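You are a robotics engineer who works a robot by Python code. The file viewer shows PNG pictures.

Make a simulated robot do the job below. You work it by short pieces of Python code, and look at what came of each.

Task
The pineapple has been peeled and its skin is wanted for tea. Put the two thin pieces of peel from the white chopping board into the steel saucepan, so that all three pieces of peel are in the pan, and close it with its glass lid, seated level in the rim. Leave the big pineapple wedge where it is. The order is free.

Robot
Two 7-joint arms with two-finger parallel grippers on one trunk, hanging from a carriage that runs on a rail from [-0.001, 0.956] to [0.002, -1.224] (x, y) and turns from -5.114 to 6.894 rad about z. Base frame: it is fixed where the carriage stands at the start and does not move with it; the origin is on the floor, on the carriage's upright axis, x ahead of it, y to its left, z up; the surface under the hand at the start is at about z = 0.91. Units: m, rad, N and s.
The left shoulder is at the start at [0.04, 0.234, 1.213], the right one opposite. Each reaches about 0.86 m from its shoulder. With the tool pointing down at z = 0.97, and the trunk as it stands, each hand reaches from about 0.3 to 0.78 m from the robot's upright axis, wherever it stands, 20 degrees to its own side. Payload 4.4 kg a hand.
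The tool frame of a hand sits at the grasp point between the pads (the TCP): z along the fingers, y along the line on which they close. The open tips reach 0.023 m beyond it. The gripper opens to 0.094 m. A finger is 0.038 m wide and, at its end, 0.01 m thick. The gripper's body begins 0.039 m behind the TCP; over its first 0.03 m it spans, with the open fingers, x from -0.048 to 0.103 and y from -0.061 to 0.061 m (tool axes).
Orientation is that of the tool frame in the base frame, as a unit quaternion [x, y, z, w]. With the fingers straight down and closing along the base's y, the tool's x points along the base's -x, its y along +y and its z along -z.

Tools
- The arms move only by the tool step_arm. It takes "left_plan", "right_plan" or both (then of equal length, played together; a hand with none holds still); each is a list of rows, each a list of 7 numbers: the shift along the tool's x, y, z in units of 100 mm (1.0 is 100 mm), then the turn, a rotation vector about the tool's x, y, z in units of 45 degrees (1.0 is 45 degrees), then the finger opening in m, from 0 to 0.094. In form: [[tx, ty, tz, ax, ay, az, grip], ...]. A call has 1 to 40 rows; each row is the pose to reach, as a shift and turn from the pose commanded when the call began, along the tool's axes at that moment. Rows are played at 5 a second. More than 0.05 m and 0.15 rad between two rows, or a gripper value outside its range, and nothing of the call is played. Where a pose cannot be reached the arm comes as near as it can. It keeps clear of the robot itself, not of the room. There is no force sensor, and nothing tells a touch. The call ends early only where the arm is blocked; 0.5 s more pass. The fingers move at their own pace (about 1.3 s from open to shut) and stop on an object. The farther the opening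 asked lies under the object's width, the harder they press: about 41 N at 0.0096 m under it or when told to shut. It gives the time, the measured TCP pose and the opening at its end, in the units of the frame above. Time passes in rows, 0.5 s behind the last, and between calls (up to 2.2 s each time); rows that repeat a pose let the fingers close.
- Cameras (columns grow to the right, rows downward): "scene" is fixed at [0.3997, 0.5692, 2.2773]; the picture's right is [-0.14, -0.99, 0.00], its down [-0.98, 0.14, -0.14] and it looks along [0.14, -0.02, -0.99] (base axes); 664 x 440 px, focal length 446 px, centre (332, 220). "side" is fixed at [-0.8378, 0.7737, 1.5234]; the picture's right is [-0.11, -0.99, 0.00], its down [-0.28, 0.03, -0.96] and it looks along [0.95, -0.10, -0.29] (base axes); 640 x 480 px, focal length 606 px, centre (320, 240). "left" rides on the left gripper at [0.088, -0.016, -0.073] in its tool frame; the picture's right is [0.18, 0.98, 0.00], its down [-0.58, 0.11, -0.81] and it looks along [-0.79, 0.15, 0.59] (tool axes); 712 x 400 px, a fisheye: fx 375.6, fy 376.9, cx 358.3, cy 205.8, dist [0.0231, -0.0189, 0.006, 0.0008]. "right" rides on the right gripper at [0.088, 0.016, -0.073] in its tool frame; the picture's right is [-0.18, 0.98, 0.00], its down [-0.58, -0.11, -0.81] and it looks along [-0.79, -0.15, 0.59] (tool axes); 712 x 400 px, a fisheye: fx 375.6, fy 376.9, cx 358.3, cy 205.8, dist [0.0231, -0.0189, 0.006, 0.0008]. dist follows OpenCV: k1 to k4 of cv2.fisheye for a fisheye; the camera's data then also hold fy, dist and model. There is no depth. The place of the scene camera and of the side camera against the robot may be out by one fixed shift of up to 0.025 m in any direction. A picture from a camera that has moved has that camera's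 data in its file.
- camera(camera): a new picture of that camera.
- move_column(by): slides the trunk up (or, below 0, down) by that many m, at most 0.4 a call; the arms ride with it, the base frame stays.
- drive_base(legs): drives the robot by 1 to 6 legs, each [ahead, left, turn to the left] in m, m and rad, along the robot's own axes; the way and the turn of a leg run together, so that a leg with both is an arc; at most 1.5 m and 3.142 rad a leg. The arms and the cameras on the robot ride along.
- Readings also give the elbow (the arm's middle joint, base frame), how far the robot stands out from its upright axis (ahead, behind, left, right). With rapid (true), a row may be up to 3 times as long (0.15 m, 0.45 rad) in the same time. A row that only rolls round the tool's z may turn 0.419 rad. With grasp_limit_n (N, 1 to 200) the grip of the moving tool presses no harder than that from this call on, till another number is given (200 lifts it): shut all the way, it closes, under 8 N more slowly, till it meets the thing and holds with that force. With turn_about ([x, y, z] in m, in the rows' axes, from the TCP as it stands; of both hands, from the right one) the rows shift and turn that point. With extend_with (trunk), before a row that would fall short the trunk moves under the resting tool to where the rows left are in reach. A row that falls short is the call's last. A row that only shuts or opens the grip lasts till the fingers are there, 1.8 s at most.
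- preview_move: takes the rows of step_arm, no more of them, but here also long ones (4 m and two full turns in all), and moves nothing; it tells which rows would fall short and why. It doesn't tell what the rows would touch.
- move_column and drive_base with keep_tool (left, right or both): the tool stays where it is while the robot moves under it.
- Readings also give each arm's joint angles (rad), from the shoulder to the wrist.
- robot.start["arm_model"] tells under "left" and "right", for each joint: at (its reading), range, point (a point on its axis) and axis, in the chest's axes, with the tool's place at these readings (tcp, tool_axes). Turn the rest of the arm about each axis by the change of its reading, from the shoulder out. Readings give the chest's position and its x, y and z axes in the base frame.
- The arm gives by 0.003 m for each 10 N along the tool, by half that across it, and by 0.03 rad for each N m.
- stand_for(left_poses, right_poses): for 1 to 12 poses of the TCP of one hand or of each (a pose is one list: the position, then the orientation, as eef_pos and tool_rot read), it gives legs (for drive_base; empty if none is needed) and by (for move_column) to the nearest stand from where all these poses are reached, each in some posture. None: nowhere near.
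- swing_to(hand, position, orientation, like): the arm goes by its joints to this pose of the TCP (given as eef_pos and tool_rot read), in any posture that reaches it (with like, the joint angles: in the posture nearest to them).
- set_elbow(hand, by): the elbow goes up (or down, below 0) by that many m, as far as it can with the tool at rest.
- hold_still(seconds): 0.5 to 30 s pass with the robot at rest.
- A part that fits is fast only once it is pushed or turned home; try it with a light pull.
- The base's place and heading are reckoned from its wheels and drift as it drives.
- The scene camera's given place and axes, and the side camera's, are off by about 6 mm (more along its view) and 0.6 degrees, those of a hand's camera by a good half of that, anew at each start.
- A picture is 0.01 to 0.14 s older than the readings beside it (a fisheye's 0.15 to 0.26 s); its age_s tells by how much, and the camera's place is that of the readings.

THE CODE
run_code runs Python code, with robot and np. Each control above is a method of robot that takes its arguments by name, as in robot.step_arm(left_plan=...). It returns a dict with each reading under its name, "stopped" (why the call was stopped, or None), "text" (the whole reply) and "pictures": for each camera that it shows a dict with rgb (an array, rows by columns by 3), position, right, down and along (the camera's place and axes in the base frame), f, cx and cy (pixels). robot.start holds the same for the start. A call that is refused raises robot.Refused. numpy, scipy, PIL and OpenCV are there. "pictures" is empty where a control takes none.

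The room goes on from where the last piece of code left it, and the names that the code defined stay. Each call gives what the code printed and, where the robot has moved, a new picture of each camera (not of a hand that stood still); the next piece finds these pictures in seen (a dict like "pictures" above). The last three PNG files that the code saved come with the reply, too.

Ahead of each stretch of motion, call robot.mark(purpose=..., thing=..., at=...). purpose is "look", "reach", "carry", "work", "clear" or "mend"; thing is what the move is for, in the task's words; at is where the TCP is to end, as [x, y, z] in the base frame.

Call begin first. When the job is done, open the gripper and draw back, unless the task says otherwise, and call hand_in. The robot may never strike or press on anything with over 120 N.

Request:
begin()

```text
The code runs in /workdir/runs/start0.
clock: 0.0
left_eef_pos: [0.4834, 0.356, 1.2129]
left_tool_rot: [0.0, 1.0, 0.0, 0.0]
left_width: 0.0941
left_joint angles: [-0.557, 2.272, 0.614, 1.799, 2.128, -1.389, 0.578]
left_elbow: [0.1975, 0.5071, 1.4175]
right_eef_pos: [0.5924, -0.1869, 1.1373]
right_tool_rot: [-0.001, 1.0, 0.0, 0.0]
right_width: 0.0941
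right_joint angles: [1.607, 0.583, -1.379, 1.473, -1.56, 1.785, -2.248]
right_elbow: [0.3673, -0.4177, 1.2291]
trunk travel left (down, up): [-0.35, 0.42]
robot x, y, heading: [-0.0019, 0.0019, 0.005]
stands out: [0.647, 0.094, 0.593, 0.492]
chest position: [-0.0002, 0.0, 1.2138]
chest axes: [[1.0, 0.0, 0.0], [0.0, 1.0, 0.0], [0.0, 0.0, 1.0]]
at 0 s; pictures: scene, right, left, side
```

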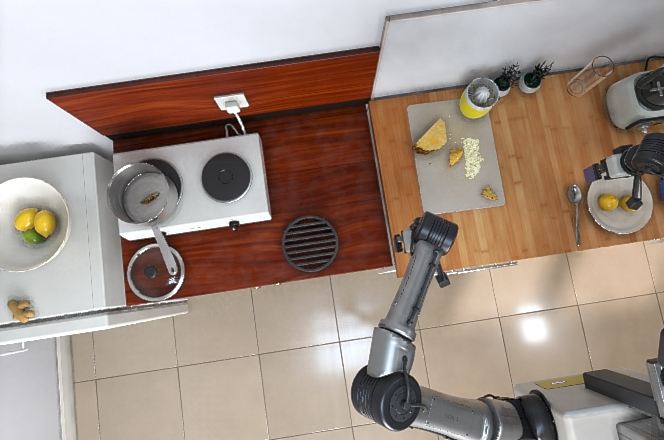

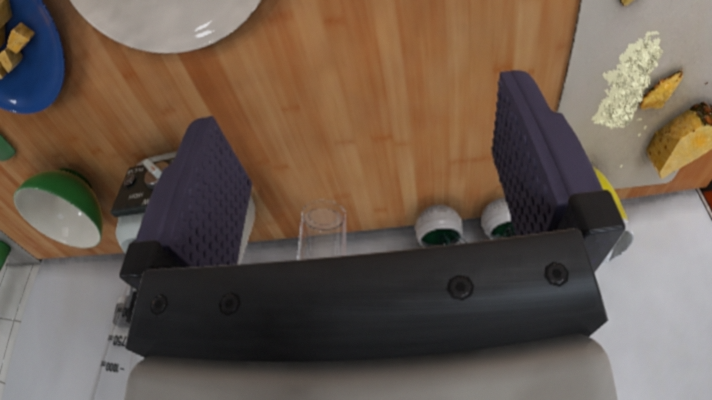

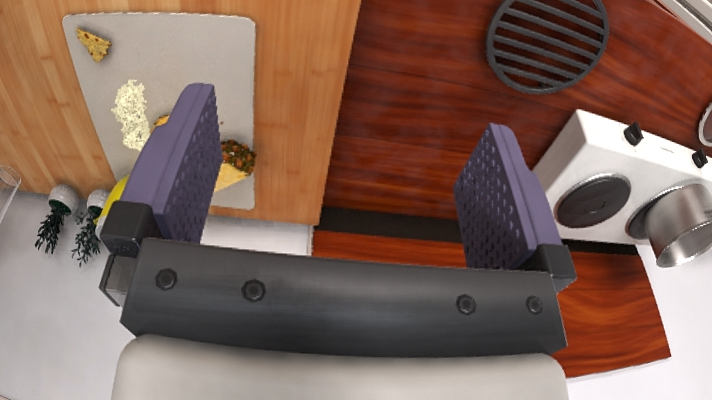

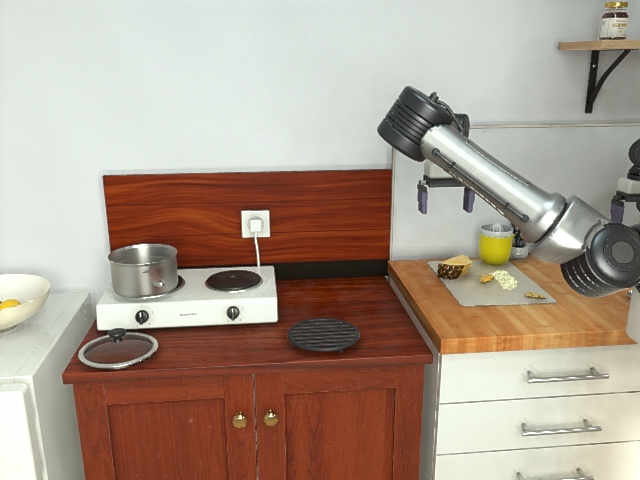

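```python
from PIL import Image
import cv2, json
S=robot.start
print(S.keys())
for k,v in S['pictures'].items():
    print(k,{a:(b if a!='rgb' else b.shape) for a,b in v.items()})
print(S['arm_model'])
def crop(pic,box,s,name):
    im=Image.fromarray(pic['rgb'] if isinstance(pic,dict) else pic).crop(box)
    im=im.resize((int(im.width*s),int(im.height*s)),Image.BICUBIC); im.save(name); return im
P0=S['pictures']
crop(P0['scene'],(390,70,540,230),6,'a.png')
crop(P0['scene'],(90,140,240,320),6,'b.png')
crop(P0['side'],(60,220,220,390),6,'c.png')
```

```text
dict_keys(['stopped', 'text', 'clock', 'left_eef_pos', 'left_tool_rot', 'left_width', 'left_joint angles', 'left_elbow', 'right_eef_pos', 'right_tool_rot', 'right_width', 'right_joint angles', 'right_elbow', 'trunk travel left (down, up)', 'robot x, y, heading', 'stands out', 'chest position', 'chest axes', 'pictures', 'arm_model'])
scene {'position': array([0.3997, 0.5692, 2.2773]), 'right': array([-0.1366, -0.9906,  0.    ]), 'down': array([-0.9807,  0.1353, -0.1409]), 'along': array([ 0.1396, -0.0192, -0.99  ]), 'f': 446.3, 'cx': 332.0, 'cy': 220.0, 'age_s': 0.035, 'rgb': (440, 664, 3)}
right {'position': array([ 0.504 , -0.1698,  1.209 ]), 'right': array([1.851e-01, 9.827e-01, 7.000e-04]), 'down': array([ 0.5802, -0.1099,  0.8071]), 'along': array([ 0.7932, -0.149 , -0.5905]), 'f': 375.6, 'cx': 358.3, 'cy': 205.8, 'fy': 376.9, 'dist': array([ 0.0231, -0.0189,  0.006 ,  0.0008]), 'model': 'fisheye', 'age_s': 0.202, 'rgb': (400, 712, 3)}
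left {'position': array([0.3941, 0.3392, 1.2845]), 'right': array([-0.1833,  0.983 ,  0.0011]), 'down': array([0.5812, 0.1075, 0.8067]), 'along': array([ 0.7928,  0.1486, -0.591 ]), 'f': 375.6, 'cx': 358.3, 'cy': 205.8, 'fy': 376.9, 'dist': array([ 0.0231, -0.0189,  0.006 ,  0.0008]), 'model': 'fisheye', 'age_s': 0.215, 'rgb': (400, 712, 3)}
side {'position': array([-0.8378,  0.7737,  1.5234]), 'right': array([-0.1082, -0.9941,  0.    ]), 'down': array([-0.2843,  0.0309, -0.9582]), 'along': array([ 0.9526, -0.1037, -0.286 ]), 'f': 606.1, 'cx': 320.0, 'cy': 240.0, 'age_s': 0.038, 'rgb': (480, 640, 3)}
{'left': {'at': [-0.55624, 2.2719, 0.61488, 1.80013, 2.12825, -1.38963, 0.57701], 'range': [[-1.15192, 2.96706], [-0.40143, 2.56563], [-2.56563, 2.56563], [0.03491, 2.51327], [-2.86234, 2.86234], [-2.00713, 2.00713], [-3.00197, 3.00197]], 'point': [[0.04, 0.1614, 0.0], [0.04, 0.2344, 0.0], [0.0783, 0.3202, 0.0616], [0.1965, 0.5089, 0.2034], [0.2994, 0.4736, 0.201], [0.4819, 0.355, 0.1611], [0.4819, 0.355, 0.1061]], 'axis': [[0.0, -1.0, 0.0], [0.8493, 0.0, -0.5279], [-0.3406, -0.7641, -0.5479], [0.1604, 0.527, -0.8346], [-0.8247, 0.5361, 0.18], [-0.545, -0.8384, -0.0003], [-0.0003, -0.0001, 1.0]], 'slides': [False, False, False, False, False, False, False], 'tcp': [0.482, 0.355, -0.0009], 'tool_axes': [[-1.0, -0.0006, -0.0003], [-0.0006, 1.0, 0.0001], [0.0003, 0.0001, -1.0]]}, 'right': {'at': [1.6071, 0.58381, -1.37811, 1.47341, -1.56085, 1.7853, -2.24781], 'range': [[-1.15192, 2.96706], [-0.40143, 2.56563], [-2.56563, 2.56563], [0.03491, 2.51327], [-2.86234, 2.86234], [-2.00713, 2.00713], [-3.00197, 3.00197]], 'point': [[0.04, -0.1614, 0.0], [0.04, -0.2343, 0.0], [0.1337, -0.2963, 0.0034], [0.369, -0.4151, 0.018], [0.4571, -0.3555, 0.0404], [0.5926, -0.1869, 0.0876], [0.5926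, -0.1869, 0.0326]], 'axis': [[0.0, -1.0, 0.0], [0.0363, 0.0, -0.9993], [0.8339, -0.5512, 0.0303], [-0.1411, -0.1597, 0.977], [0.6123, 0.7615, 0.2129], [-0.7793, 0.6266, 0.0001], [0.0, 0.0001, -1.0]], 'slides': [False, False, False, False, False, False, False], 'tcp': [0.5926, -0.1869, -0.0744], 'tool_axes': [[-1.0, 0.0001, 0.0], [0.0001, 1.0, 0.0001], [0.0, 0.0001, -1.0]]}}
at 0 s; pictures: a.png, b.png, c.png
```

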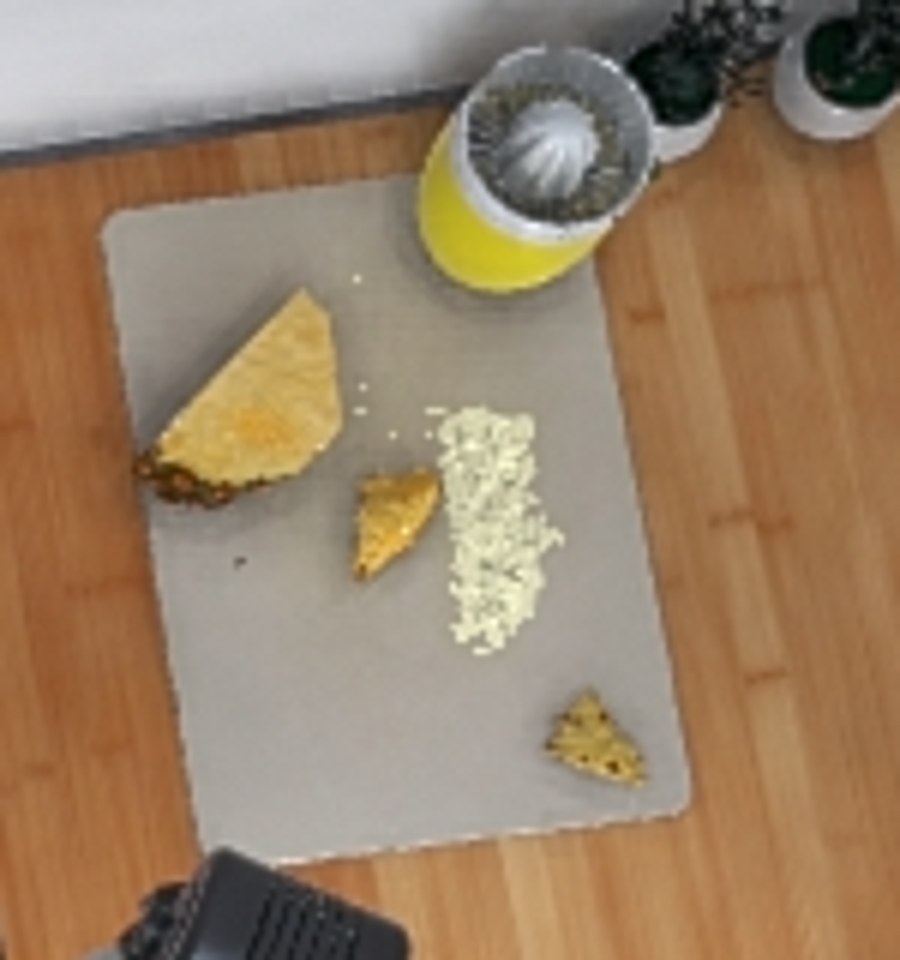

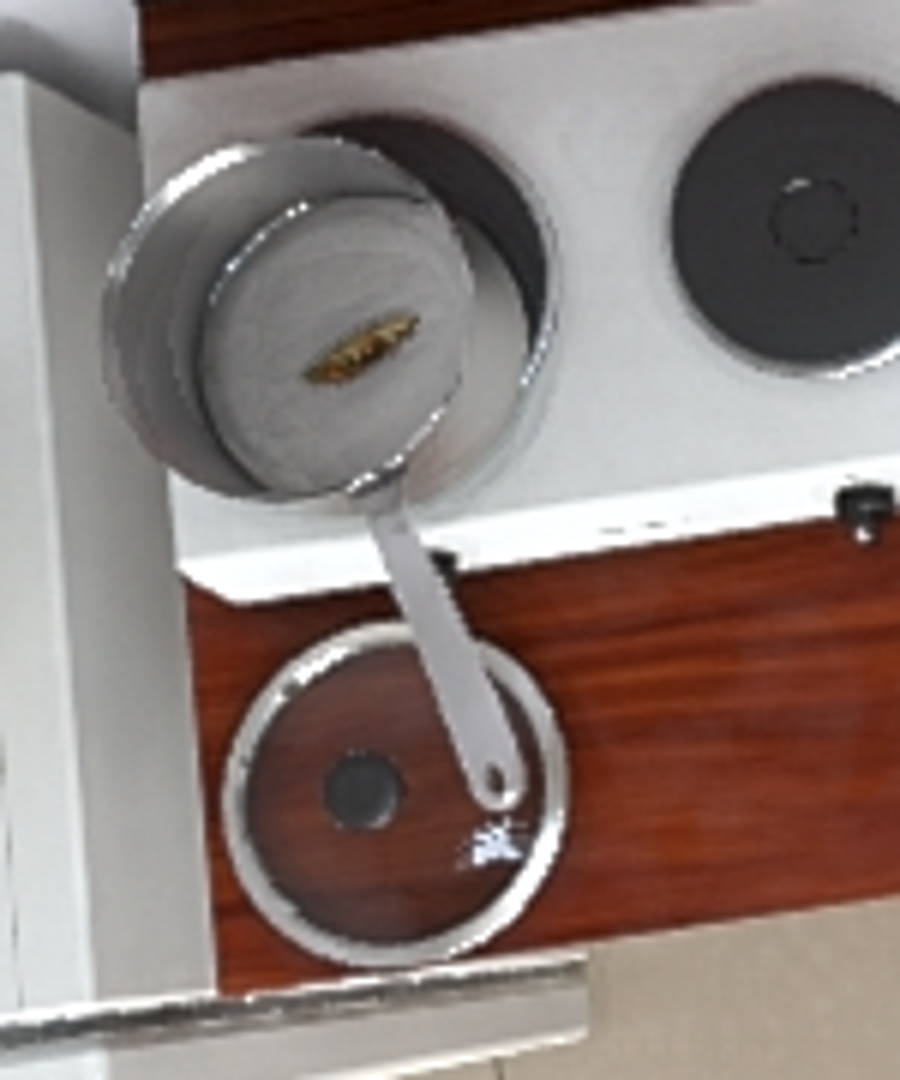

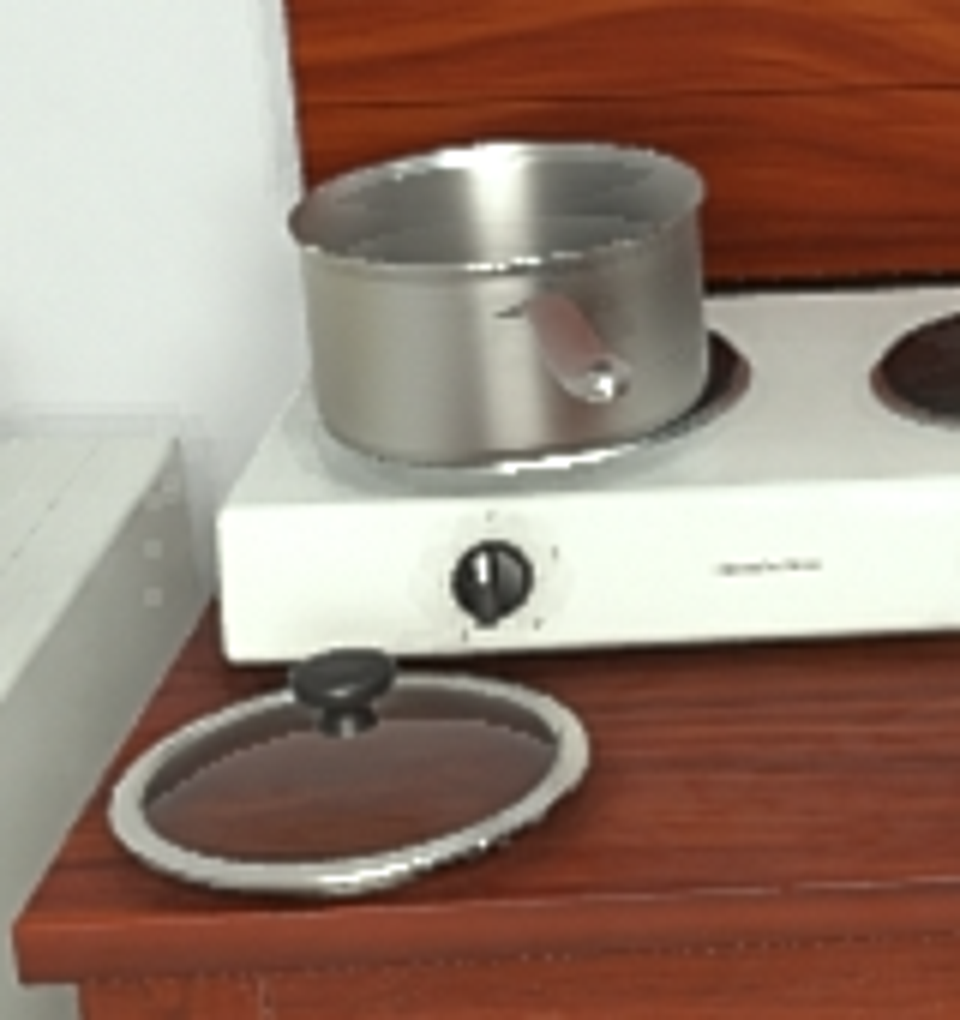

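```python
from scipy.spatial.transform import Rotation as Rot
from scipy.optimize import least_squares
np.set_printoptions(precision=4,suppress=True)
def ray(c,u,v):
    x=(u-c['cx'])/c['f']; y=(v-c['cy'])/c.get('fy',c['f'])
    if c.get('model')=='fisheye':
        td=np.hypot(x,y); k=c['dist']; t=td
        for _ in range(30):
            t=t-(t*(1+k[0]*t**2+k[1]*t**4+k[2]*t**6+k[3]*t**8)-td)/(1+3*k[0]*t**2+5*k[1]*t**4+7*k[2]*t**6+9*k[3]*t**8)
        s=np.sin(t)/max(td,1e-9); d=np.array([x*s,y*s,np.cos(t)])
    else: d=np.array([x,y,1.])
    d=d[0]*c['right']+d[1]*c['down']+d[2]*c['along']
    return np.array(c['position']),d/np.linalg.norm(d)
def proj(c,P):
    P=np.atleast_2d(P)-c['position']
    X=P@c['right'];Y=P@c['down'];Z=P@c['along']
    if c.get('model')=='fisheye':
        r=np.hypot(X,Y); t=np.arctan2(r,Z); k=c['dist']
        td=t*(1+k[0]*t**2+k[1]*t**4+k[2]*t**6+k[3]*t**8); x=X/np.maximum(r,1e-9)*td; y=Y/np.maximum(r,1e-9)*td
    else: x=X/Z;y=Y/Z
    return np.c_[c['cx']+c['f']*x,c['cy']+c.get('fy',c['f'])*y]
def onz(c,u,v,z):
    o,d=ray(c,u,v); return o+d*(z-o[2])/d[2]
def tri(*obs):
    A=np.zeros((3,3));b=np.zeros(3);rs=[]
    for c,u,v in obs:
        o,d=ray(c,u,v);M=np.eye(3)-np.outer(d,d);A+=M;b+=M@o;rs.append((o,M))
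    p=np.linalg.solve(A,b); return p,np.array([np.linalg.norm(M@(p-o)) for o,M in rs])
sc,sd,L0,R0=P0['scene'],P0['side'],P0['left'],P0['right']
print('knob',tri((sc,90+362/6-.5,140+790/6-.5),(sd,60+343/6-.5,220+672/6-.5)))
print('handle hole',tri((sc,90+495/6-.5,140+780/6-.5),(sd,60+600/6-.5,220+378/6-.5)))
print('pan rim centre',tri((sc,90+287/6-.5,140+320/6-.5),(sd,60+498/6-.5,220+205/6-.5)))
print('lid centre',tri((sc,90+395/6-.5,140+795/6-.5),(sd,60+350/6-.5,220+782/6-.5)))
print('peel1',tri((sc,489,193),(sd,535,296),(L0,93,44)))
print('peel1',tri((sc,489,193),(L0,93,44)))
print('peel2',tri((sc,455,156),(sd,487,278),(R0,661,91)))
crop(P0['side'],(420,215,570,325),7,'a.png')
crop(P0['left'],(40,0,280,230),4,'b.png')
crop(P0['right'],(540,0,712,200),5,'c.png')
```

```text
knob (array([0.5125, 1.1109, 0.9096]), array([0.0027, 0.0027]))
handle hole (array([0.4985, 1.0008, 1.0332]), array([0.0024, 0.0024]))
pan rim centre (array([0.728 , 1.0785, 1.0322]), array([0.0038, 0.0038]))
lid centre (array([0.5114, 1.1125, 0.8626]), array([0.0028, 0.0028]))
peel1 (array([0.6144, 0.0428, 0.9112]), array([0.0054, 0.0096, 0.0103]))
peel1 (array([0.6104, 0.0563, 0.927 ]), array([0.0051, 0.0051]))
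peel2 (array([0.7386, 0.1267, 0.9212]), array([0.0065, 0.0068, 0.0022]))
at 0 s; pictures: a.png, b.png, c.png
```

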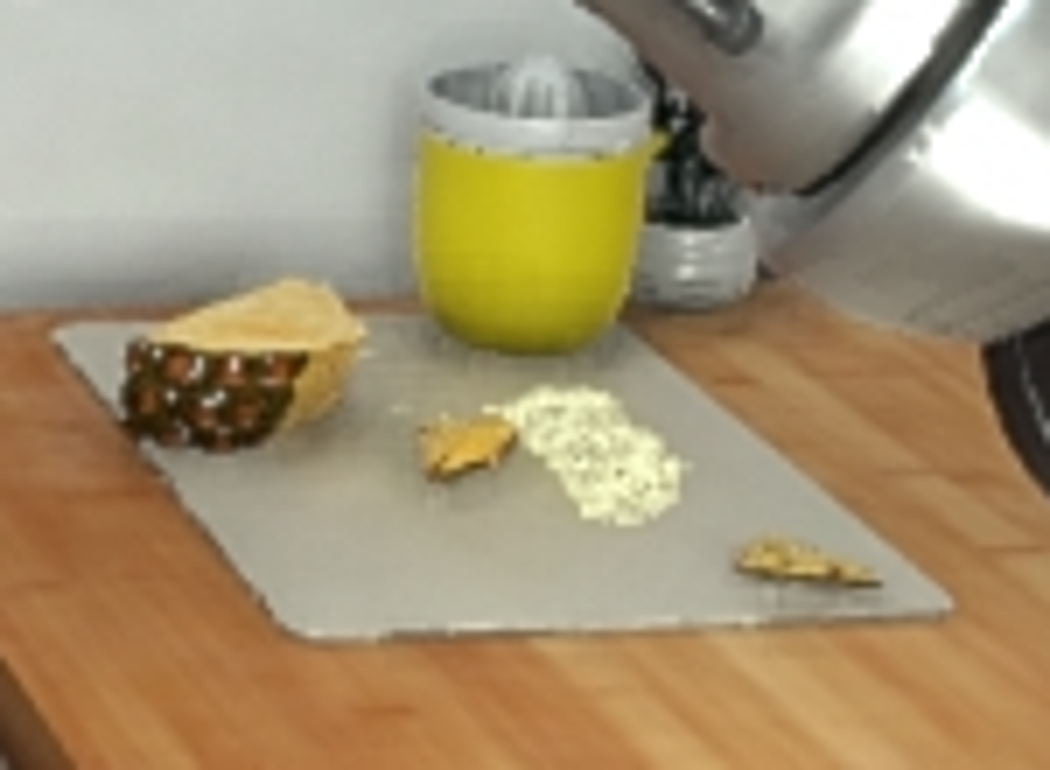

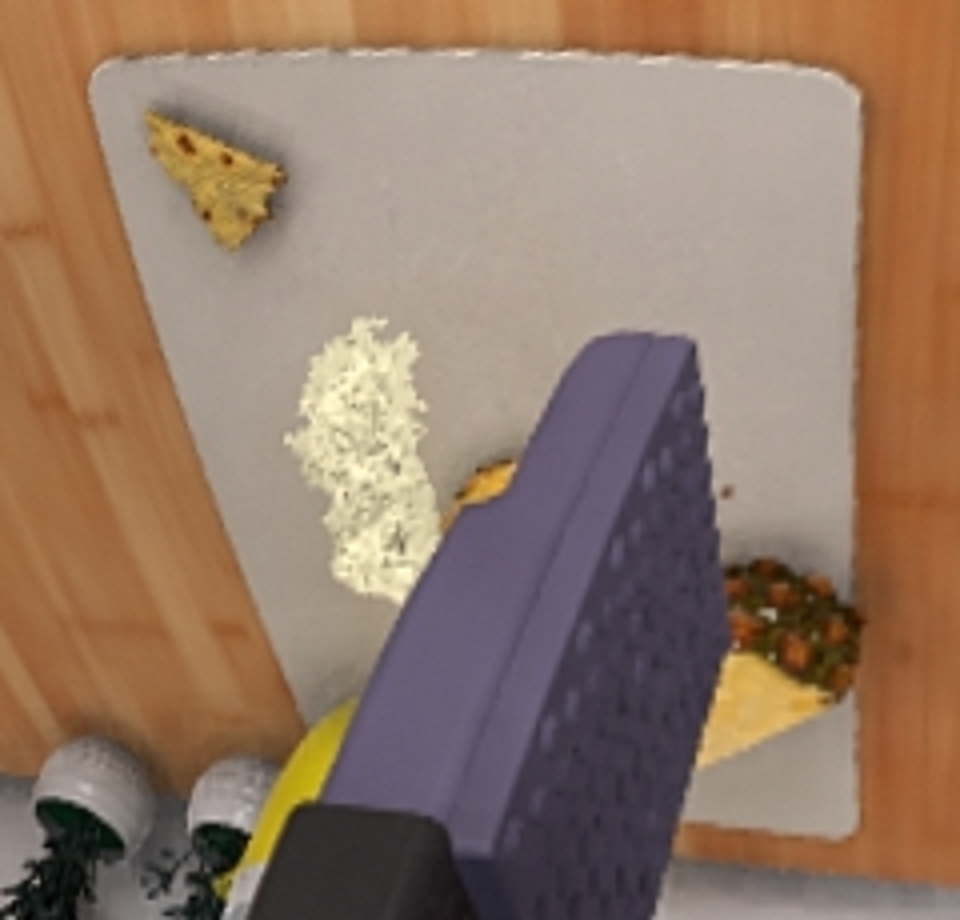

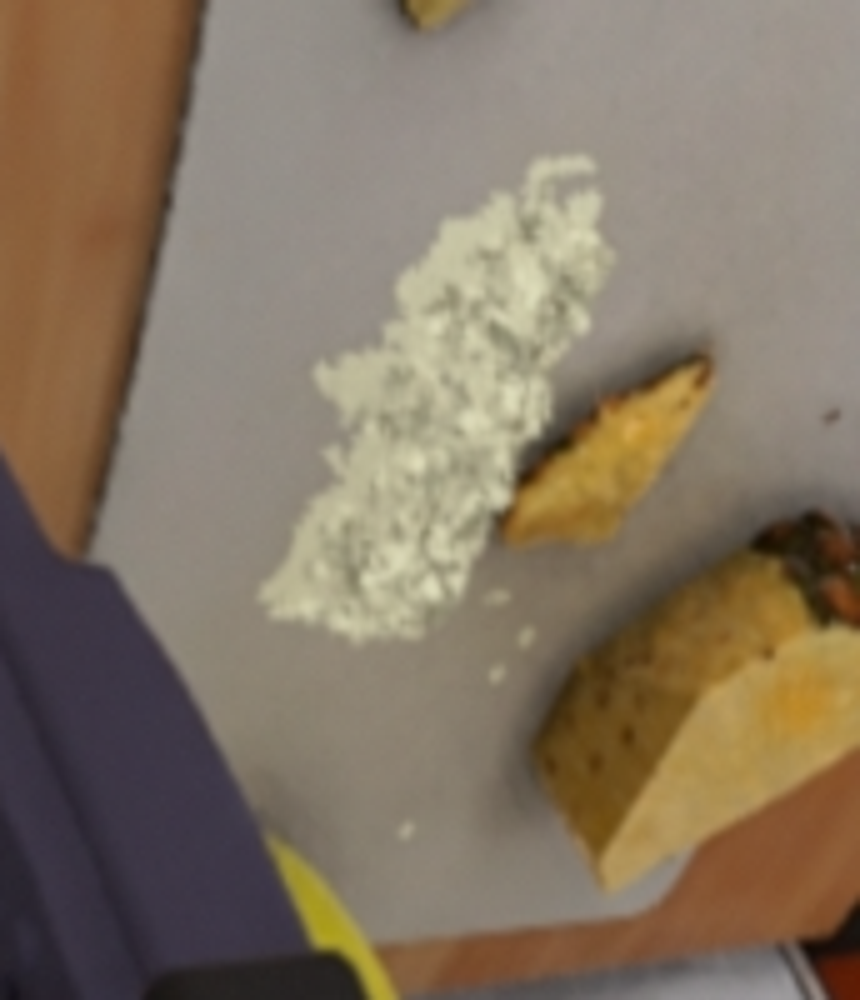

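```python
def cv(o,s): return lambda u,v:(o[0]+u/s-.5,o[1]+v/s-.5)
fs=cv((390,70),6); fl=cv((40,0),4); fr=cv((540,0),5); fd=cv((420,215),7)
pts={
'speck':dict(s=fs(240,561),l=fl(727,492),r=fr(831,416)),
'p1a':dict(s=fs(645,785),l=fl(148,112),d=fd(882,582)),
'p1b':dict(s=fs(590,690),l=fl(232,250),r=fr(420,28)),
'p1c':dict(s=fs(547,745),l=fl(285,178),d=fd(737,563)),
'p2a':dict(s=fs(362,578),r=fr(708,355),d=fd(435,478)),
'p2b':dict(s=fs(440,475),r=fr(503,540),d=fd(517,432)),
'p2c':dict(s=fs(365,478),r=fr(612,540),d=fd(420,432)),
'c1':dict(s=fs(357,278),r=fr(406,829)),
'c2':dict(s=fs(363,386),r=fr(497,674)),
'c3':dict(s=fs(361,411),r=fr(527,636)),
'wt':dict(s=fs(303,290),r=fr(607,890)),
}
C=dict(s=sc,l=L0,r=R0,d=sd)
import itertools
for n,p in pts.items():
    print(n,'all',tri(*[(C[k],*v) for k,v in p.items()]))
    for a,b in itertools.combinations(p,2):
        print('    ',a,b,tri((C[a],*p[a]),(C[b],*p[b])))
    print('    z=.915',{k:onz(C[k],*v,0.915) for k,v in p.items()})
```

```text
speck all (array([0.7352, 0.2145, 0.9121]), array([0.0053, 0.0052, 0.0029]))
     s l (array([0.7258, 0.2202, 0.9288]), array([0.0018, 0.0018]))
     s r (array([0.7332, 0.2124, 0.9105]), array([0.0031, 0.0031]))
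     l r (array([0.7404, 0.216 , 0.9095]), array([0.0023, 0.0023]))
    z=.915 {'s': array([0.7291, 0.2148, 0.915 ]), 'l': array([0.7384, 0.2175, 0.915 ]), 'r': array([0.7333, 0.2068, 0.915 ])}
p1a all (array([0.5878, 0.0254, 0.9154]), array([0.0052, 0.0103, 0.0087]))
     s l (array([0.5857, 0.0363, 0.9261]), array([0.0062, 0.0062]))
     s d (array([0.5812, 0.0241, 0.9182]), array([0.0044, 0.0044]))
     l d (array([0.601 , 0.0157, 0.9068]), array([0.0076, 0.0076]))
    z=.915 {'s': array([0.5829, 0.0272, 0.915 ]), 'l': array([0.5956, 0.0321, 0.915 ]), 'd': array([0.5904, 0.0145, 0.915 ])}
p1b all (array([0.6413, 0.0491, 0.9166]), array([0.006 , 0.0062, 0.0014]))
     s l (array([0.6372, 0.0553, 0.927 ]), array([0.0054, 0.0054]))
     s r (array([0.6381, 0.0465, 0.9182]), array([0.0025, 0.0025]))
     l r (array([0.6455, 0.0508, 0.9139]), array([0.0026, 0.0026]))
    z=.915 {'s': array([0.6362, 0.0461, 0.915 ]), 'l': array([0.6479, 0.051 , 0.915 ]), 'r': array([0.6422, 0.0487, 0.915 ])}
p1c all (array([0.6143, 0.0715, 0.915 ]), array([0.0041, 0.0099, 0.0094]))
     s l (array([0.6116, 0.0821, 0.9264]), array([0.0051, 0.0051]))
     s d (array([0.6089, 0.0692, 0.9168]), array([0.005, 0.005]))
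     l d (array([0.6263, 0.0634, 0.9072]), array([0.0083, 0.0083]))
    z=.915 {'s': array([0.6106, 0.0736, 0.915 ]), 'l': array([0.621 , 0.0788, 0.915 ]), 'd': array([0.615, 0.061, 0.915])}
p2a all (array([0.7114, 0.1497, 0.9179]), array([0.0042, 0.0026, 0.0042]))
     s r (array([0.7131, 0.1527, 0.9166]), array([0.0022, 0.0022]))
     s d (array([0.7099, 0.1499, 0.9173]), array([0.0039, 0.0039]))
     r d (array([0.7111, 0.1466, 0.9195]), array([0.0023, 0.0023]))
    z=.915 {'s': array([0.7113, 0.1531, 0.915 ]), 'r': array([0.7167, 0.1545, 0.915 ]), 'd': array([0.7169, 0.1429, 0.915 ])}
p2b all (array([0.7585, 0.0999, 0.9217]), array([0.0049, 0.0051, 0.0076]))
     s r (array([0.7608, 0.1042, 0.923 ]), array([0.0025, 0.0025]))
     s d (array([0.7587, 0.098 , 0.917 ]), array([0.0055, 0.0055]))
     r d (array([0.7562, 0.0965, 0.9241]), array([0.0056, 0.0056]))
    z=.915 {'s': array([0.7606, 0.1028, 0.915 ]), 'r': array([0.771 , 0.1116, 0.915 ]), 'd': array([0.7657, 0.0892, 0.915 ])}
p2c all (array([0.763 , 0.1386, 0.9199]), array([0.0049, 0.0035, 0.006 ]))
     s r (array([0.7653, 0.1424, 0.9196]), array([0.0023, 0.0023]))
     s d (array([0.7626, 0.1378, 0.9173]), array([0.0051, 0.0051]))
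     r d (array([0.7612, 0.1351, 0.922 ]), array([0.0038, 0.0038]))
    z=.915 {'s': array([0.7644, 0.1422, 0.915 ]), 'r': array([0.7722, 0.1474, 0.915 ]), 'd': array([0.7701, 0.1295, 0.915 ])}
c1 all (array([0.8763, 0.1248, 0.9113]), array([0.002, 0.002]))
     s r (array([0.8763, 0.1248, 0.9113]), array([0.002, 0.002]))
    z=.915 {'s': array([0.8732, 0.1273, 0.915 ]), 'r': array([0.8742, 0.1209, 0.915 ])}
c2 all (array([0.8173, 0.1319, 0.9112]), array([0.0023, 0.0023]))
     s r (array([0.8173, 0.1319, 0.9112]), array([0.0023, 0.0023]))
    z=.915 {'s': array([0.814 , 0.1345, 0.915 ]), 'r': array([0.8161, 0.1279, 0.915 ])}
c3 all (array([0.8036, 0.1357, 0.912 ]), array([0.0022, 0.0022]))
     s r (array([0.8036, 0.1357, 0.912 ]), array([0.0022, 0.0022]))
    z=.915 {'s': array([0.8007, 0.1379, 0.915 ]), 'r': array([0.8032, 0.1325, 0.915 ])}
wt all (array([0.8595, 0.1669, 0.9517]), array([0.0018, 0.0018]))
     s r (array([0.8595, 0.1669, 0.9517]), array([0.0018, 0.0018]))
    z=.915 {'s': array([0.8706, 0.1569, 0.915 ]), 'r': array([0.9129, 0.215 , 0.915 ])}
at 0 s; pictures: none, as the robot has not moved
```

```python
from scipy.spatial.transform import Slerp
from scipy.interpolate import CubicSpline, PchipInterpolator
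state={'r':S}
def Rdown(yaw_deg,tilt=0):
    return Rot.from_euler('z',yaw_deg,degrees=True)*Rot.from_euler('y',-tilt,degrees=True)*Rot.from_quat([0,1,0,0])
def pose(h):
    r=state['r']; return np.array(r[h+'_eef_pos']),Rot.from_quat(r[h+'_tool_rot'])
def mkrows(h,poses,base=None):
    p0,R0_=base if base is not None else pose(h)
    return [list(map(float,np.r_[R0_.inv().apply(p-p0)*10,(R0_.inv()*R).as_rotvec()/(np.pi/4),g])) for p,R,g in poses]
def path(h,wps,g0,v=0.035,w=0.11,n=None,base=None,ease=True):
    """smooth path through waypoints [(p,R,g)], eased at both ends"""
    p0,R0_=base if base is not None else pose(h)
    Ps=np.array([p0]+[np.array(x[0],float) for x in wps]); Rs=Rot.concatenate([R0_]+[x[1] for x in wps]); Gs=[g0]+[x[2] for x in wps]
    d=np.maximum(np.linalg.norm(np.diff(Ps,axis=0),axis=1)/v,[(Rs[i].inv()*Rs[i+1]).magnitude()/w for i in range(len(wps))])
    d=np.maximum(d,1e-3); T=np.r_[0,np.cumsum(d)]
    f=PchipInterpolator(T,Ps) if len(T)>2 else (lambda t: Ps[0]+(Ps[1]-Ps[0])*t/T[1])
    sl=Slerp(T,Rs)
    n=n or max(2,int(np.ceil(T[-1]))+(2 if ease else 0))
    sp=np.ones(n)
    if ease and n>=5: sp[0]=sp[-1]=.35; sp[1]=sp[-2]=.75
    ts=np.minimum(np.cumsum(sp)/sp.sum()*T[-1],T[-1])
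    return [(np.array(f(t)),sl(t),float(np.interp(t,T,Gs))) for t in ts]
def show(r):
    print({k:r[k] for k in r if k not in('pictures','text','arm_model','chest axes')})
def do(r):
    state['r']={**state['r'],**r}; show(r); return r
def fitcircle(obs,x0):
    # obs: list of (cam,[(u,v)..]); horizontal circle x,y,z,r
    def res(x):
        th=np.linspace(0,2*np.pi,1440); Pp=np.c_[x[0]+x[3]*np.cos(th),x[1]+x[3]*np.sin(th),np.full_like(th,x[2])]
        out=[]
        for c,uv in obs:
            q=proj(c,Pp)
            for p in uv:
                i=np.argmin(np.linalg.norm(q-p,axis=1)); t=q[(i+1)%1439]-q[i-1]; t/=np.linalg.norm(t)
                out.append(t[0]*(p[1]-q[i,1])-t[1]*(p[0]-q[i,0]))
        return np.array(out)
    s=least_squares(res,x0,diff_step=1e-4); return s.x,np.abs(s.fun).max()
gs=cv((90,140),6); gd=cv((60,220),6)
print('pan',fitcircle([(sc,[gs(*p) for p in [(103,330),(130,230),(200,160),(290,137),(380,155),(450,220),(473,300),(450,400),(290,500),(200,480),(130,420)]]),(sd,[gd(*p) for p in [(288,222),(340,178),(420,152),(520,141),(620,148),(690,168),(706,190),(660,232),(560,262),(450,270),(340,258)]])],[.728,1.078,1.032,.085]))
print('lid',fitcircle([(sc,[gs(*p) for p in [(222,810),(250,710),(320,640),(390,620),(530,680),(570,780),(545,880),(470,950),(380,970),(280,930)]]),(sd,[gd(*p) for p in [(107,810),(160,742),(260,693),(450,672),(550,695),(591,750),(550,815),(450,868),(330,895),(200,885),(130,855)]])],[.511,1.11,.86,.085]))
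print('fridge top back corner',tri((sc,94,153),(sd,89,292)))
print('cab front-left corner', onz(sd,63,375,0.85),'cab front right',tri((sc,395,265),(sd,432,355)))
print('hob top fl',tri((sc,120,234),(sd,96,305)),'hob top fr',tri((sc,269,211),(sd,277,297)))
pw=path('left',[((0.60,0.045,1.0),Rdown(22),0.062)],0.094)
print(len(pw)); print(robot.preview_move(left_plan=mkrows('left',pw+[(np.array([.622,.052,.936]),Rdown(22),.06)]))['text'])
q=lambda p,R:list(p)+list(R.as_quat())
print(robot.stand_for(right_poses=[q((.745,.135,.936),Rdown(-45)),q((.72,.15,1.05),Rdown(-45))])['text'])
print(robot.stand_for(right_poses=[q((.728,1.078,1.0),Rdown(0)),q((.728,1.078,1.12),Rdown(0))],left_poses=[q((.728,1.078,1.0),Rdown(0)),q((.728,1.078,1.12),Rdown(0))])['text'])
```

```text
pan (array([0.7302, 1.0791, 1.0317, 0.0884]), np.float64(1.8427080974905727))
lid (array([0.5124, 1.1109, 0.8638, 0.0919]), np.float64(1.7014191631691282))
fridge top back corner (array([0.9278, 1.2831, 0.8542]), array([0.0036, 0.0036]))
cab front-left corner [0.4231 1.2115 0.85  ] cab front right (array([0.4308, 0.3647, 0.848 ]), array([0.0025, 0.0025]))
hob top fl (array([0.6353, 1.1846, 0.929 ]), array([0.0022, 0.0022])) hob top fr (array([0.6438, 0.7281, 0.9269]), array([0.0024, 0.0024]))
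14
left hand would fall short: row 9, 10, 11, 12, 13, 14, 15 (row 9: joint 1, 2 at its end (1 is at the shoulder); short by 0.031 m and 0.035 rad; another posture of the arm reaches the last pose; with extend_with the robot looks for a place from which the rows are in reach)
legs: [[0.0, 0.0, 1.047]]
by: -0.1
legs: None
by: None
at 0 s; pictures: scene, side
```

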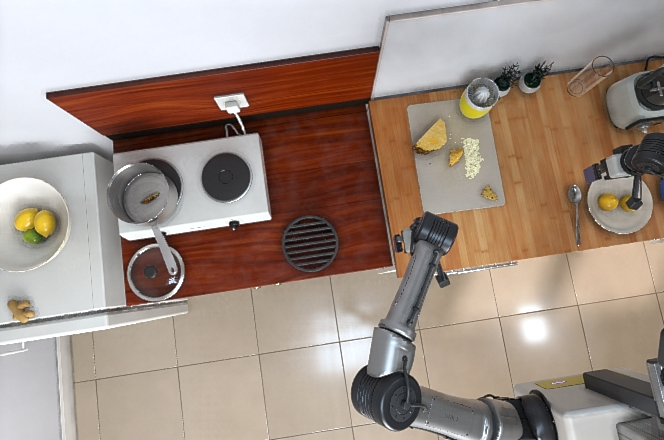

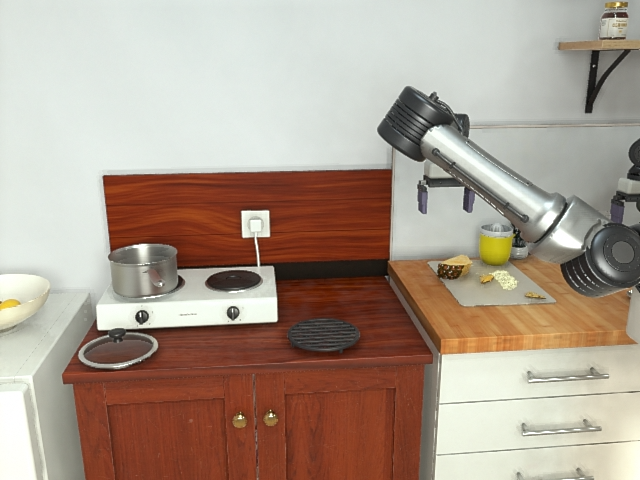

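```python
pw=path('right',[((0.60,0.04,1.0),Rdown(22),0.062)],0.094)
print(len(pw)); print(robot.preview_move(right_plan=mkrows('right',pw+[(np.array([.622,.052,.936]),Rdown(22),.06)]))['text'])
def rel(p,R,by,hd,dz):
    Z=Rot.from_euler('z',-hd); return Z.apply(np.array(p)-[0,by,dz]),Z*R
def test(h,wps,by,hd,dz):
    w=[(*rel(p,R,by,hd,dz),0.05) for p,R in wps]
    pw=path(h,w,0.05,v=.045,w=.14,ease=False)
    t=robot.preview_move(**{h+'_plan':mkrows(h,pw)})['text']; print(h,by,hd,dz,len(pw),t)
for hd in(-.35,-.5,-.65):
  for dz in (0,-.1,-.2):
    test('left',[((.73,.15,1.03),Rdown(-45)),((.75,.135,.934),Rdown(-45))],0,hd,dz)
for by,hd in((.8,-.3),(.8,-.5),(.95,-.5)):
  for dz in (0,-.1,-.2):
    test('left',[((.73,1.08,1.12),Rdown(0)),((.73,1.08,1.0),Rdown(0)),((.73,1.08,1.1),Rdown(0)),((.5,1.13,1.1),Rdown(0)),((.51,1.11,.9),Rdown(0))],by,hd,dz)
for by,hd in((.95,.45),(.95,.7)):
  for dz in (0,-.1,-.2):
    test('right',[((.73,1.08,1.12),Rdown(20)),((.73,1.08,1.0),Rdown(20)),((.73,1.08,1.1),Rdown(20)),((.5,1.13,1.1),Rdown(20)),((.51,1.11,.9),Rdown(20))],by,hd,dz)
```

```text
10
every row is in reach
left 0 -0.35 0 8 left hand would fall short: row 7, 8 (row 7: joint 1, 2 at its end (1 is at the shoulder); short by 0.038 m and 0.0 rad; another posture of the arm reaches the last pose; with extend_with the robot looks for a place from which the rows are in reach)
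left 0 -0.35 -0.1 7 left hand would fall short: row 7 (row 7: joint 1, 2 at its end (1 is at the shoulder); short by 0.019 m and 0.0 rad; another posture of the arm reaches the last pose; with extend_with the robot looks for a place from which the rows are in reach)
left 0 -0.35 -0.2 6 every row is in reach
left 0 -0.5 0 8 left hand would fall short: row 8 (row 8: joint 1, 2 at its end (1 is at the shoulder); short by 0.006 m and 0.0 rad; another posture of the arm reaches the last pose; with extend_with the robot looks for a place from which the rows are in reach)
left 0 -0.5 -0.1 7 every row is in reach
left 0 -0.5 -0.2 6 every row is in reach
left 0 -0.65 0 9 every row is in reach
left 0 -0.65 -0.1 8 every row is in reach
left 0 -0.65 -0.2 7 every row is in reach
left 0.8 -0.3 0 20 every row is in reach
left 0.8 -0.3 -0.1 19 every row is in reach
left 0.8 -0.3 -0.2 20 every row is in reach
left 0.8 -0.5 0 21 every row is in reach
left 0.8 -0.5 -0.1 20 every row is in reach
left 0.8 -0.5 -0.2 21 every row is in reach
left 0.95 -0.5 0 19 every row is in reach
left 0.95 -0.5 -0.1 19 every row is in reach
left 0.95 -0.5 -0.2 19 every row is in reach
right 0.95 0.45 0 18 every row is in reach
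right 0.95 0.45 -0.1 18 every row is in reach
right 0.95 0.45 -0.2 20 right hand would fall short: row 4, 5, 6, 9, 10, 11 (row 4: the arm is stretched; short by 0.017 m and 0.017 rad; another posture of the arm reaches the last pose; with extend_with the robot looks for a place from which the rows are in reach)
right 0.95 0.7 0 19 every row is in reach
right 0.95 0.7 -0.1 20 every row is in reach
right 0.95 0.7 -0.2 21 every row is in reach
at 0 s; pictures: scene, side
```

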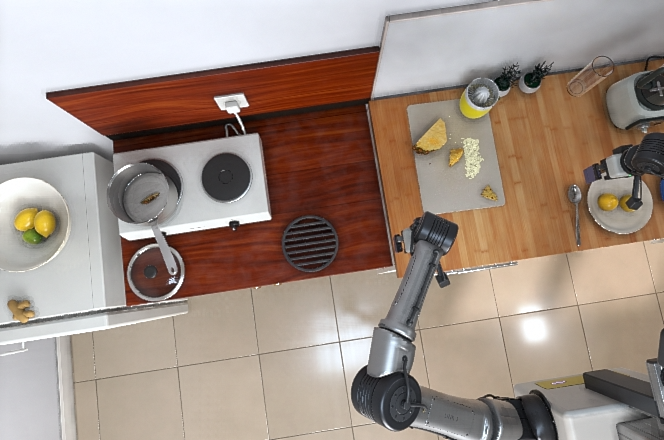

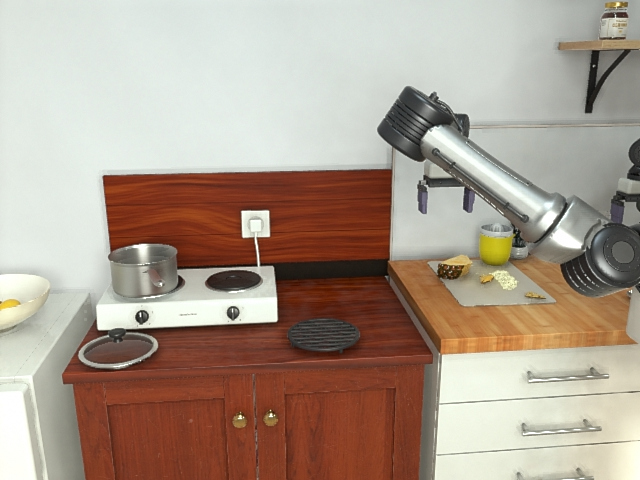

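```python
robot.mark(purpose='reach',thing='near piece of peel',at=[.622,.052,.936])
pw=path('right',[((0.605,0.043,0.99),Rdown(22),0.062)],0.094)
r=do(robot.step_arm(right_plan=mkrows('right',pw)))
```

```text
{'stopped': None, 'clock': 3.0, 'left_eef_pos': [0.4834, 0.3561, 1.2129], 'left_tool_rot': [0.0, 1.0, 0.0, 0.0], 'left_width': 0.0941, 'left_joint angles': [-0.557, 2.272, 0.614, 1.799, 2.128, -1.389, 0.578], 'left_elbow': [0.1975, 0.5071, 1.4175], 'right_eef_pos': [0.6074, 0.0435, 0.9913], 'right_tool_rot': [-0.191, 0.982, 0.001, -0.002], 'right_width': 0.0662, 'right_joint angles': [1.433, 0.044, -1.508, 1.075, -1.716, 1.557, -2.496], 'right_elbow': [0.4129, -0.2205, 1.1634], "right joints allow a turn about the tool's z of": [5.585, -0.524], 'trunk travel left (down, up)': [-0.35, 0.42], 'robot x, y, heading': [-0.0019, 0.0019, 0.005], 'stands out': [0.66, 0.094, 0.593, 0.298], 'chest position': [-0.0002, 0.0, 1.2138]}
at 3 s; pictures: scene, right, side
```

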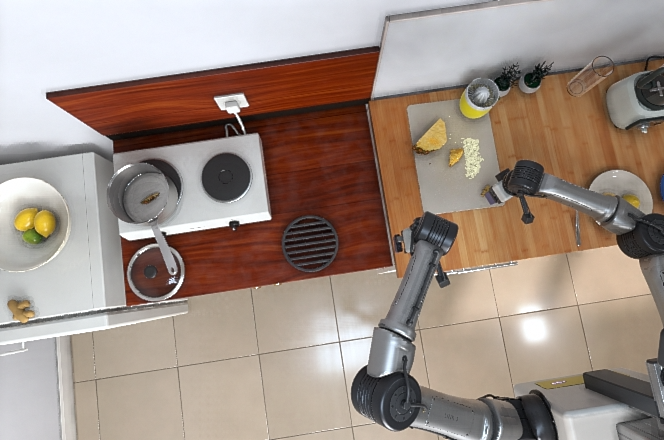

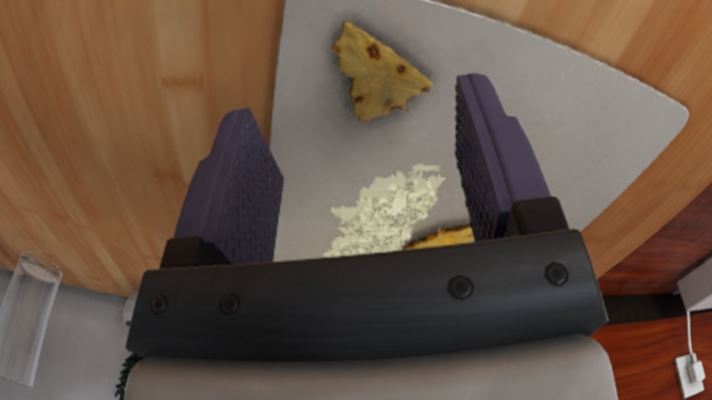

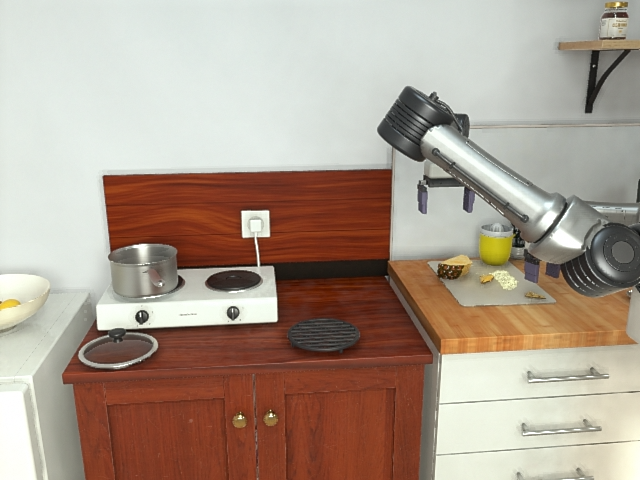

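```python
rr=robot.camera(camera='right'); R1=rr['pictures']['right']
print({k:v for k,v in R1.items() if k!='rgb'}); show(rr)
crop(R1,(300,0,460,140),6,'a.png')
crop(L0,(65,15,125,75),14,'b.png')
crop(R1,(300,140,500,280),5,'c.png')
```

```text
{'position': array([0.5179, 0.0267, 1.0631]), 'right': array([-0.1953,  0.9808,  0.0008]), 'down': array([0.5842, 0.1156, 0.8033]), 'along': array([ 0.7878,  0.1573, -0.5955]), 'f': 375.6, 'cx': 358.3, 'cy': 205.8, 'fy': 376.9, 'dist': array([ 0.0231, -0.0189,  0.006 ,  0.0008]), 'model': 'fisheye', 'age_s': 0.19}
{'stopped': None, 'taken': ''}
at 3 s; pictures: a.png, b.png, c.png
```

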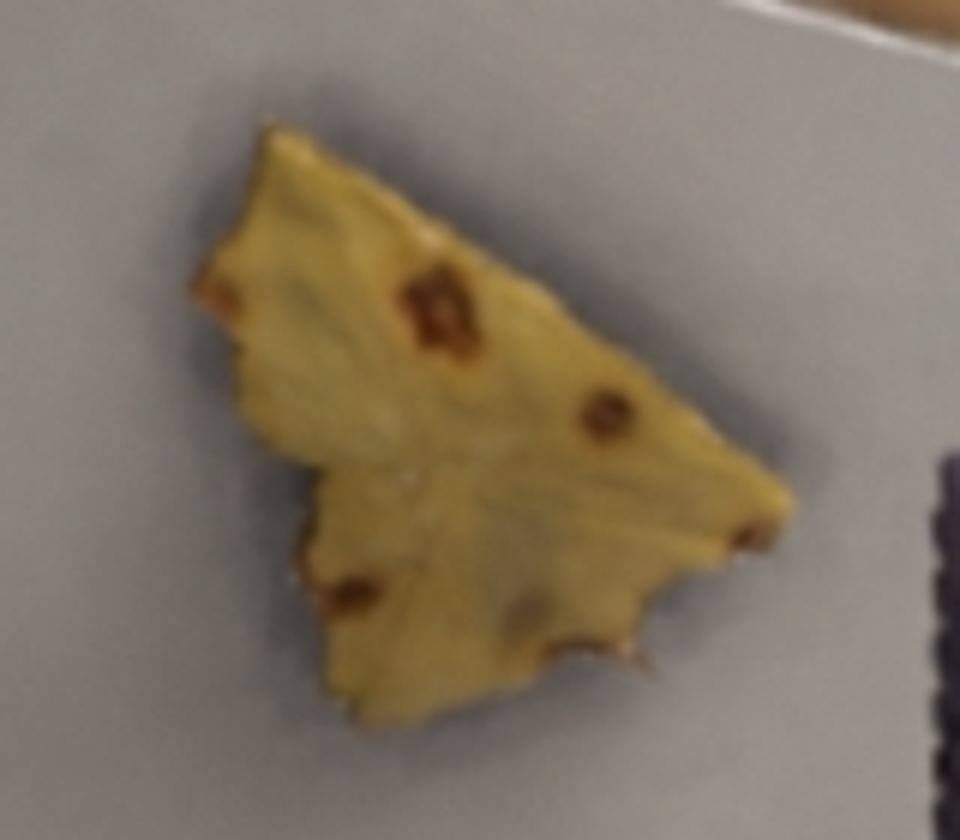

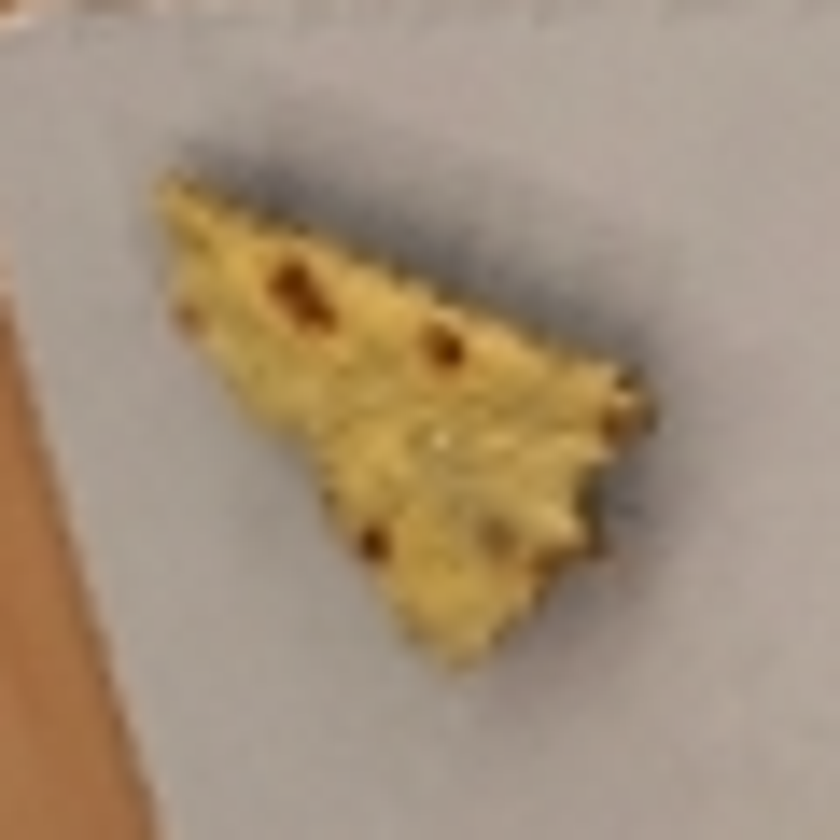

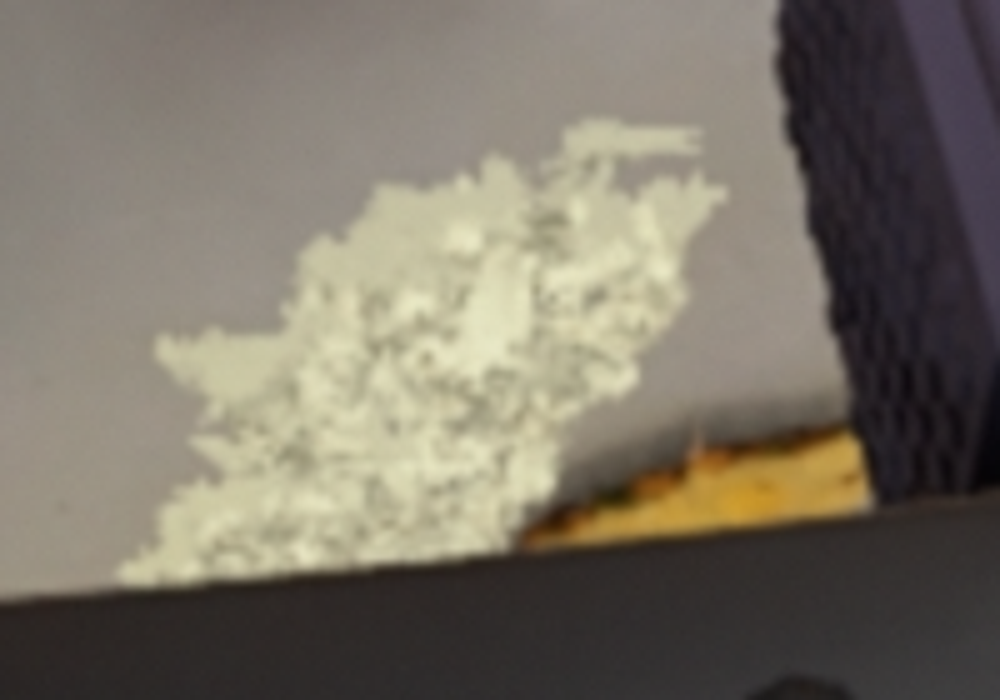

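```python
f1=cv((300,0),6); f2=cv((65,15),14); f3=cv((300,140),5)
for n,a,b in [('big spot',(440,312),(300,295)),('small spot',(606,412),(443,346)),('spot3',(350,594),(373,543)),('tip a',(272,122),(165,180)),('tip b',(368,725),(460,672)),('tip c',(795,505),(640,385)),('edge spot',(215,295),(187,317))]:
    print(n,tri((R1,*f1(*a)),(L0,*f2(*b))))
print('tip b R0R1',tri((R1,*f1(368,725)),(R0,*fr(420,28))))
for n,a,b,c in [('pile tip',(157,347),(316,370),(286,438)),('pile bar',(700,138),(595,165),(388,322)),('pile bar2',(567,132),(531,163),(355,320))]:
    print(n,'R0R1',tri((R1,*f3(*a)),(R0,*fr(*b))),'L0R1',tri((R1,*f3(*a)),(L0,*fl(*c))))
print('peel2 spot',tri((R1,*f3(705,458)),(R0,*fr(610,405))))
def topview(c,cx,cy,z,half=0.08,px=800,yaw=0,name=None,marks=(),grid=0.01):
    # picture: up = hand's forward (yaw), left = its left
    s=np.linspace(half,-half,px); Fw,Lf=np.meshgrid(s,s,indexing='ij'); a=np.radians(yaw)
    X=cx+Fw*np.cos(a)-Lf*np.sin(a); Y=cy+Fw*np.sin(a)+Lf*np.cos(a)
    uv=proj(c,np.c_[X.ravel(),Y.ravel(),np.full(X.size,z)]).astype(np.float32)
    im=cv2.remap(np.ascontiguousarray(c['rgb']),uv[:,0].reshape(px,px),uv[:,1].reshape(px,px),cv2.INTER_CUBIC)
    k=px/(2*half); ov=im.copy()
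    if grid:
        for g in np.arange(-np.floor(half/grid),np.floor(half/grid)+1)*grid:
            t=int(round(px/2+g*k)); col=(255,0,0) if abs(g)<1e-9 else (255,255,255)
            cv2.line(ov,(t,0),(t,px),col,1); cv2.line(ov,(0,t),(px,t),col,1)
        im=cv2.addWeighted(im,.7,ov,.3,0)
    for f0,f1_,l0,l1 in marks:
        cv2.rectangle(im,(int(px/2-l0*k),int(px/2-f0*k)),(int(px/2-l1*k),int(px/2-f1_*k)),(0,0,255),1)
    if name: Image.fromarray(im).save(name)
    return im
topview(R1,.624,.052,.920,half=.05,yaw=22,name='a.png',marks=[(-.019,.019,.03,.04),(-.019,.019,-.03,-.04)]);
```

```text
big spot (array([0.6012, 0.0493, 0.9204]), array([0.0031, 0.0031]))
small spot (array([0.6072, 0.0633, 0.92  ]), array([0.003, 0.003]))
spot3 (array([0.6294, 0.0481, 0.9176]), array([0.0027, 0.0027]))
tip a (array([0.59  , 0.0352, 0.9178]), array([0.0034, 0.0034]))
tip b (array([0.6449, 0.0526, 0.9155]), array([0.0029, 0.0029]))
tip c (array([0.6138, 0.081 , 0.9168]), array([0.0028, 0.0028]))
edge spot (array([0.6047, 0.0334, 0.9173]), array([0.0031, 0.0031]))
tip b R0R1 (array([0.6454, 0.0534, 0.9095]), array([0.0006, 0.0006]))
pile tip R0R1 (array([0.7269, 0.0486, 0.9093]), array([0.0012, 0.0012])) L0R1 (array([0.7286, 0.0486, 0.9116]), array([0.0019, 0.0019]))
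pile bar R0R1 (array([0.6748, 0.1095, 0.9067]), array([0.0004, 0.0004])) L0R1 (array([0.6719, 0.1063, 0.9145]), array([0.0032, 0.0032]))
pile bar2 R0R1 (array([0.6755, 0.0917, 0.9076]), array([0.0012, 0.0012])) L0R1 (array([0.6754, 0.0912, 0.9116]), array([0.0019, 0.0019]))
peel2 spot (array([0.733 , 0.1314, 0.9139]), array([0.001, 0.001]))
at 3 s; pictures: a.png
```

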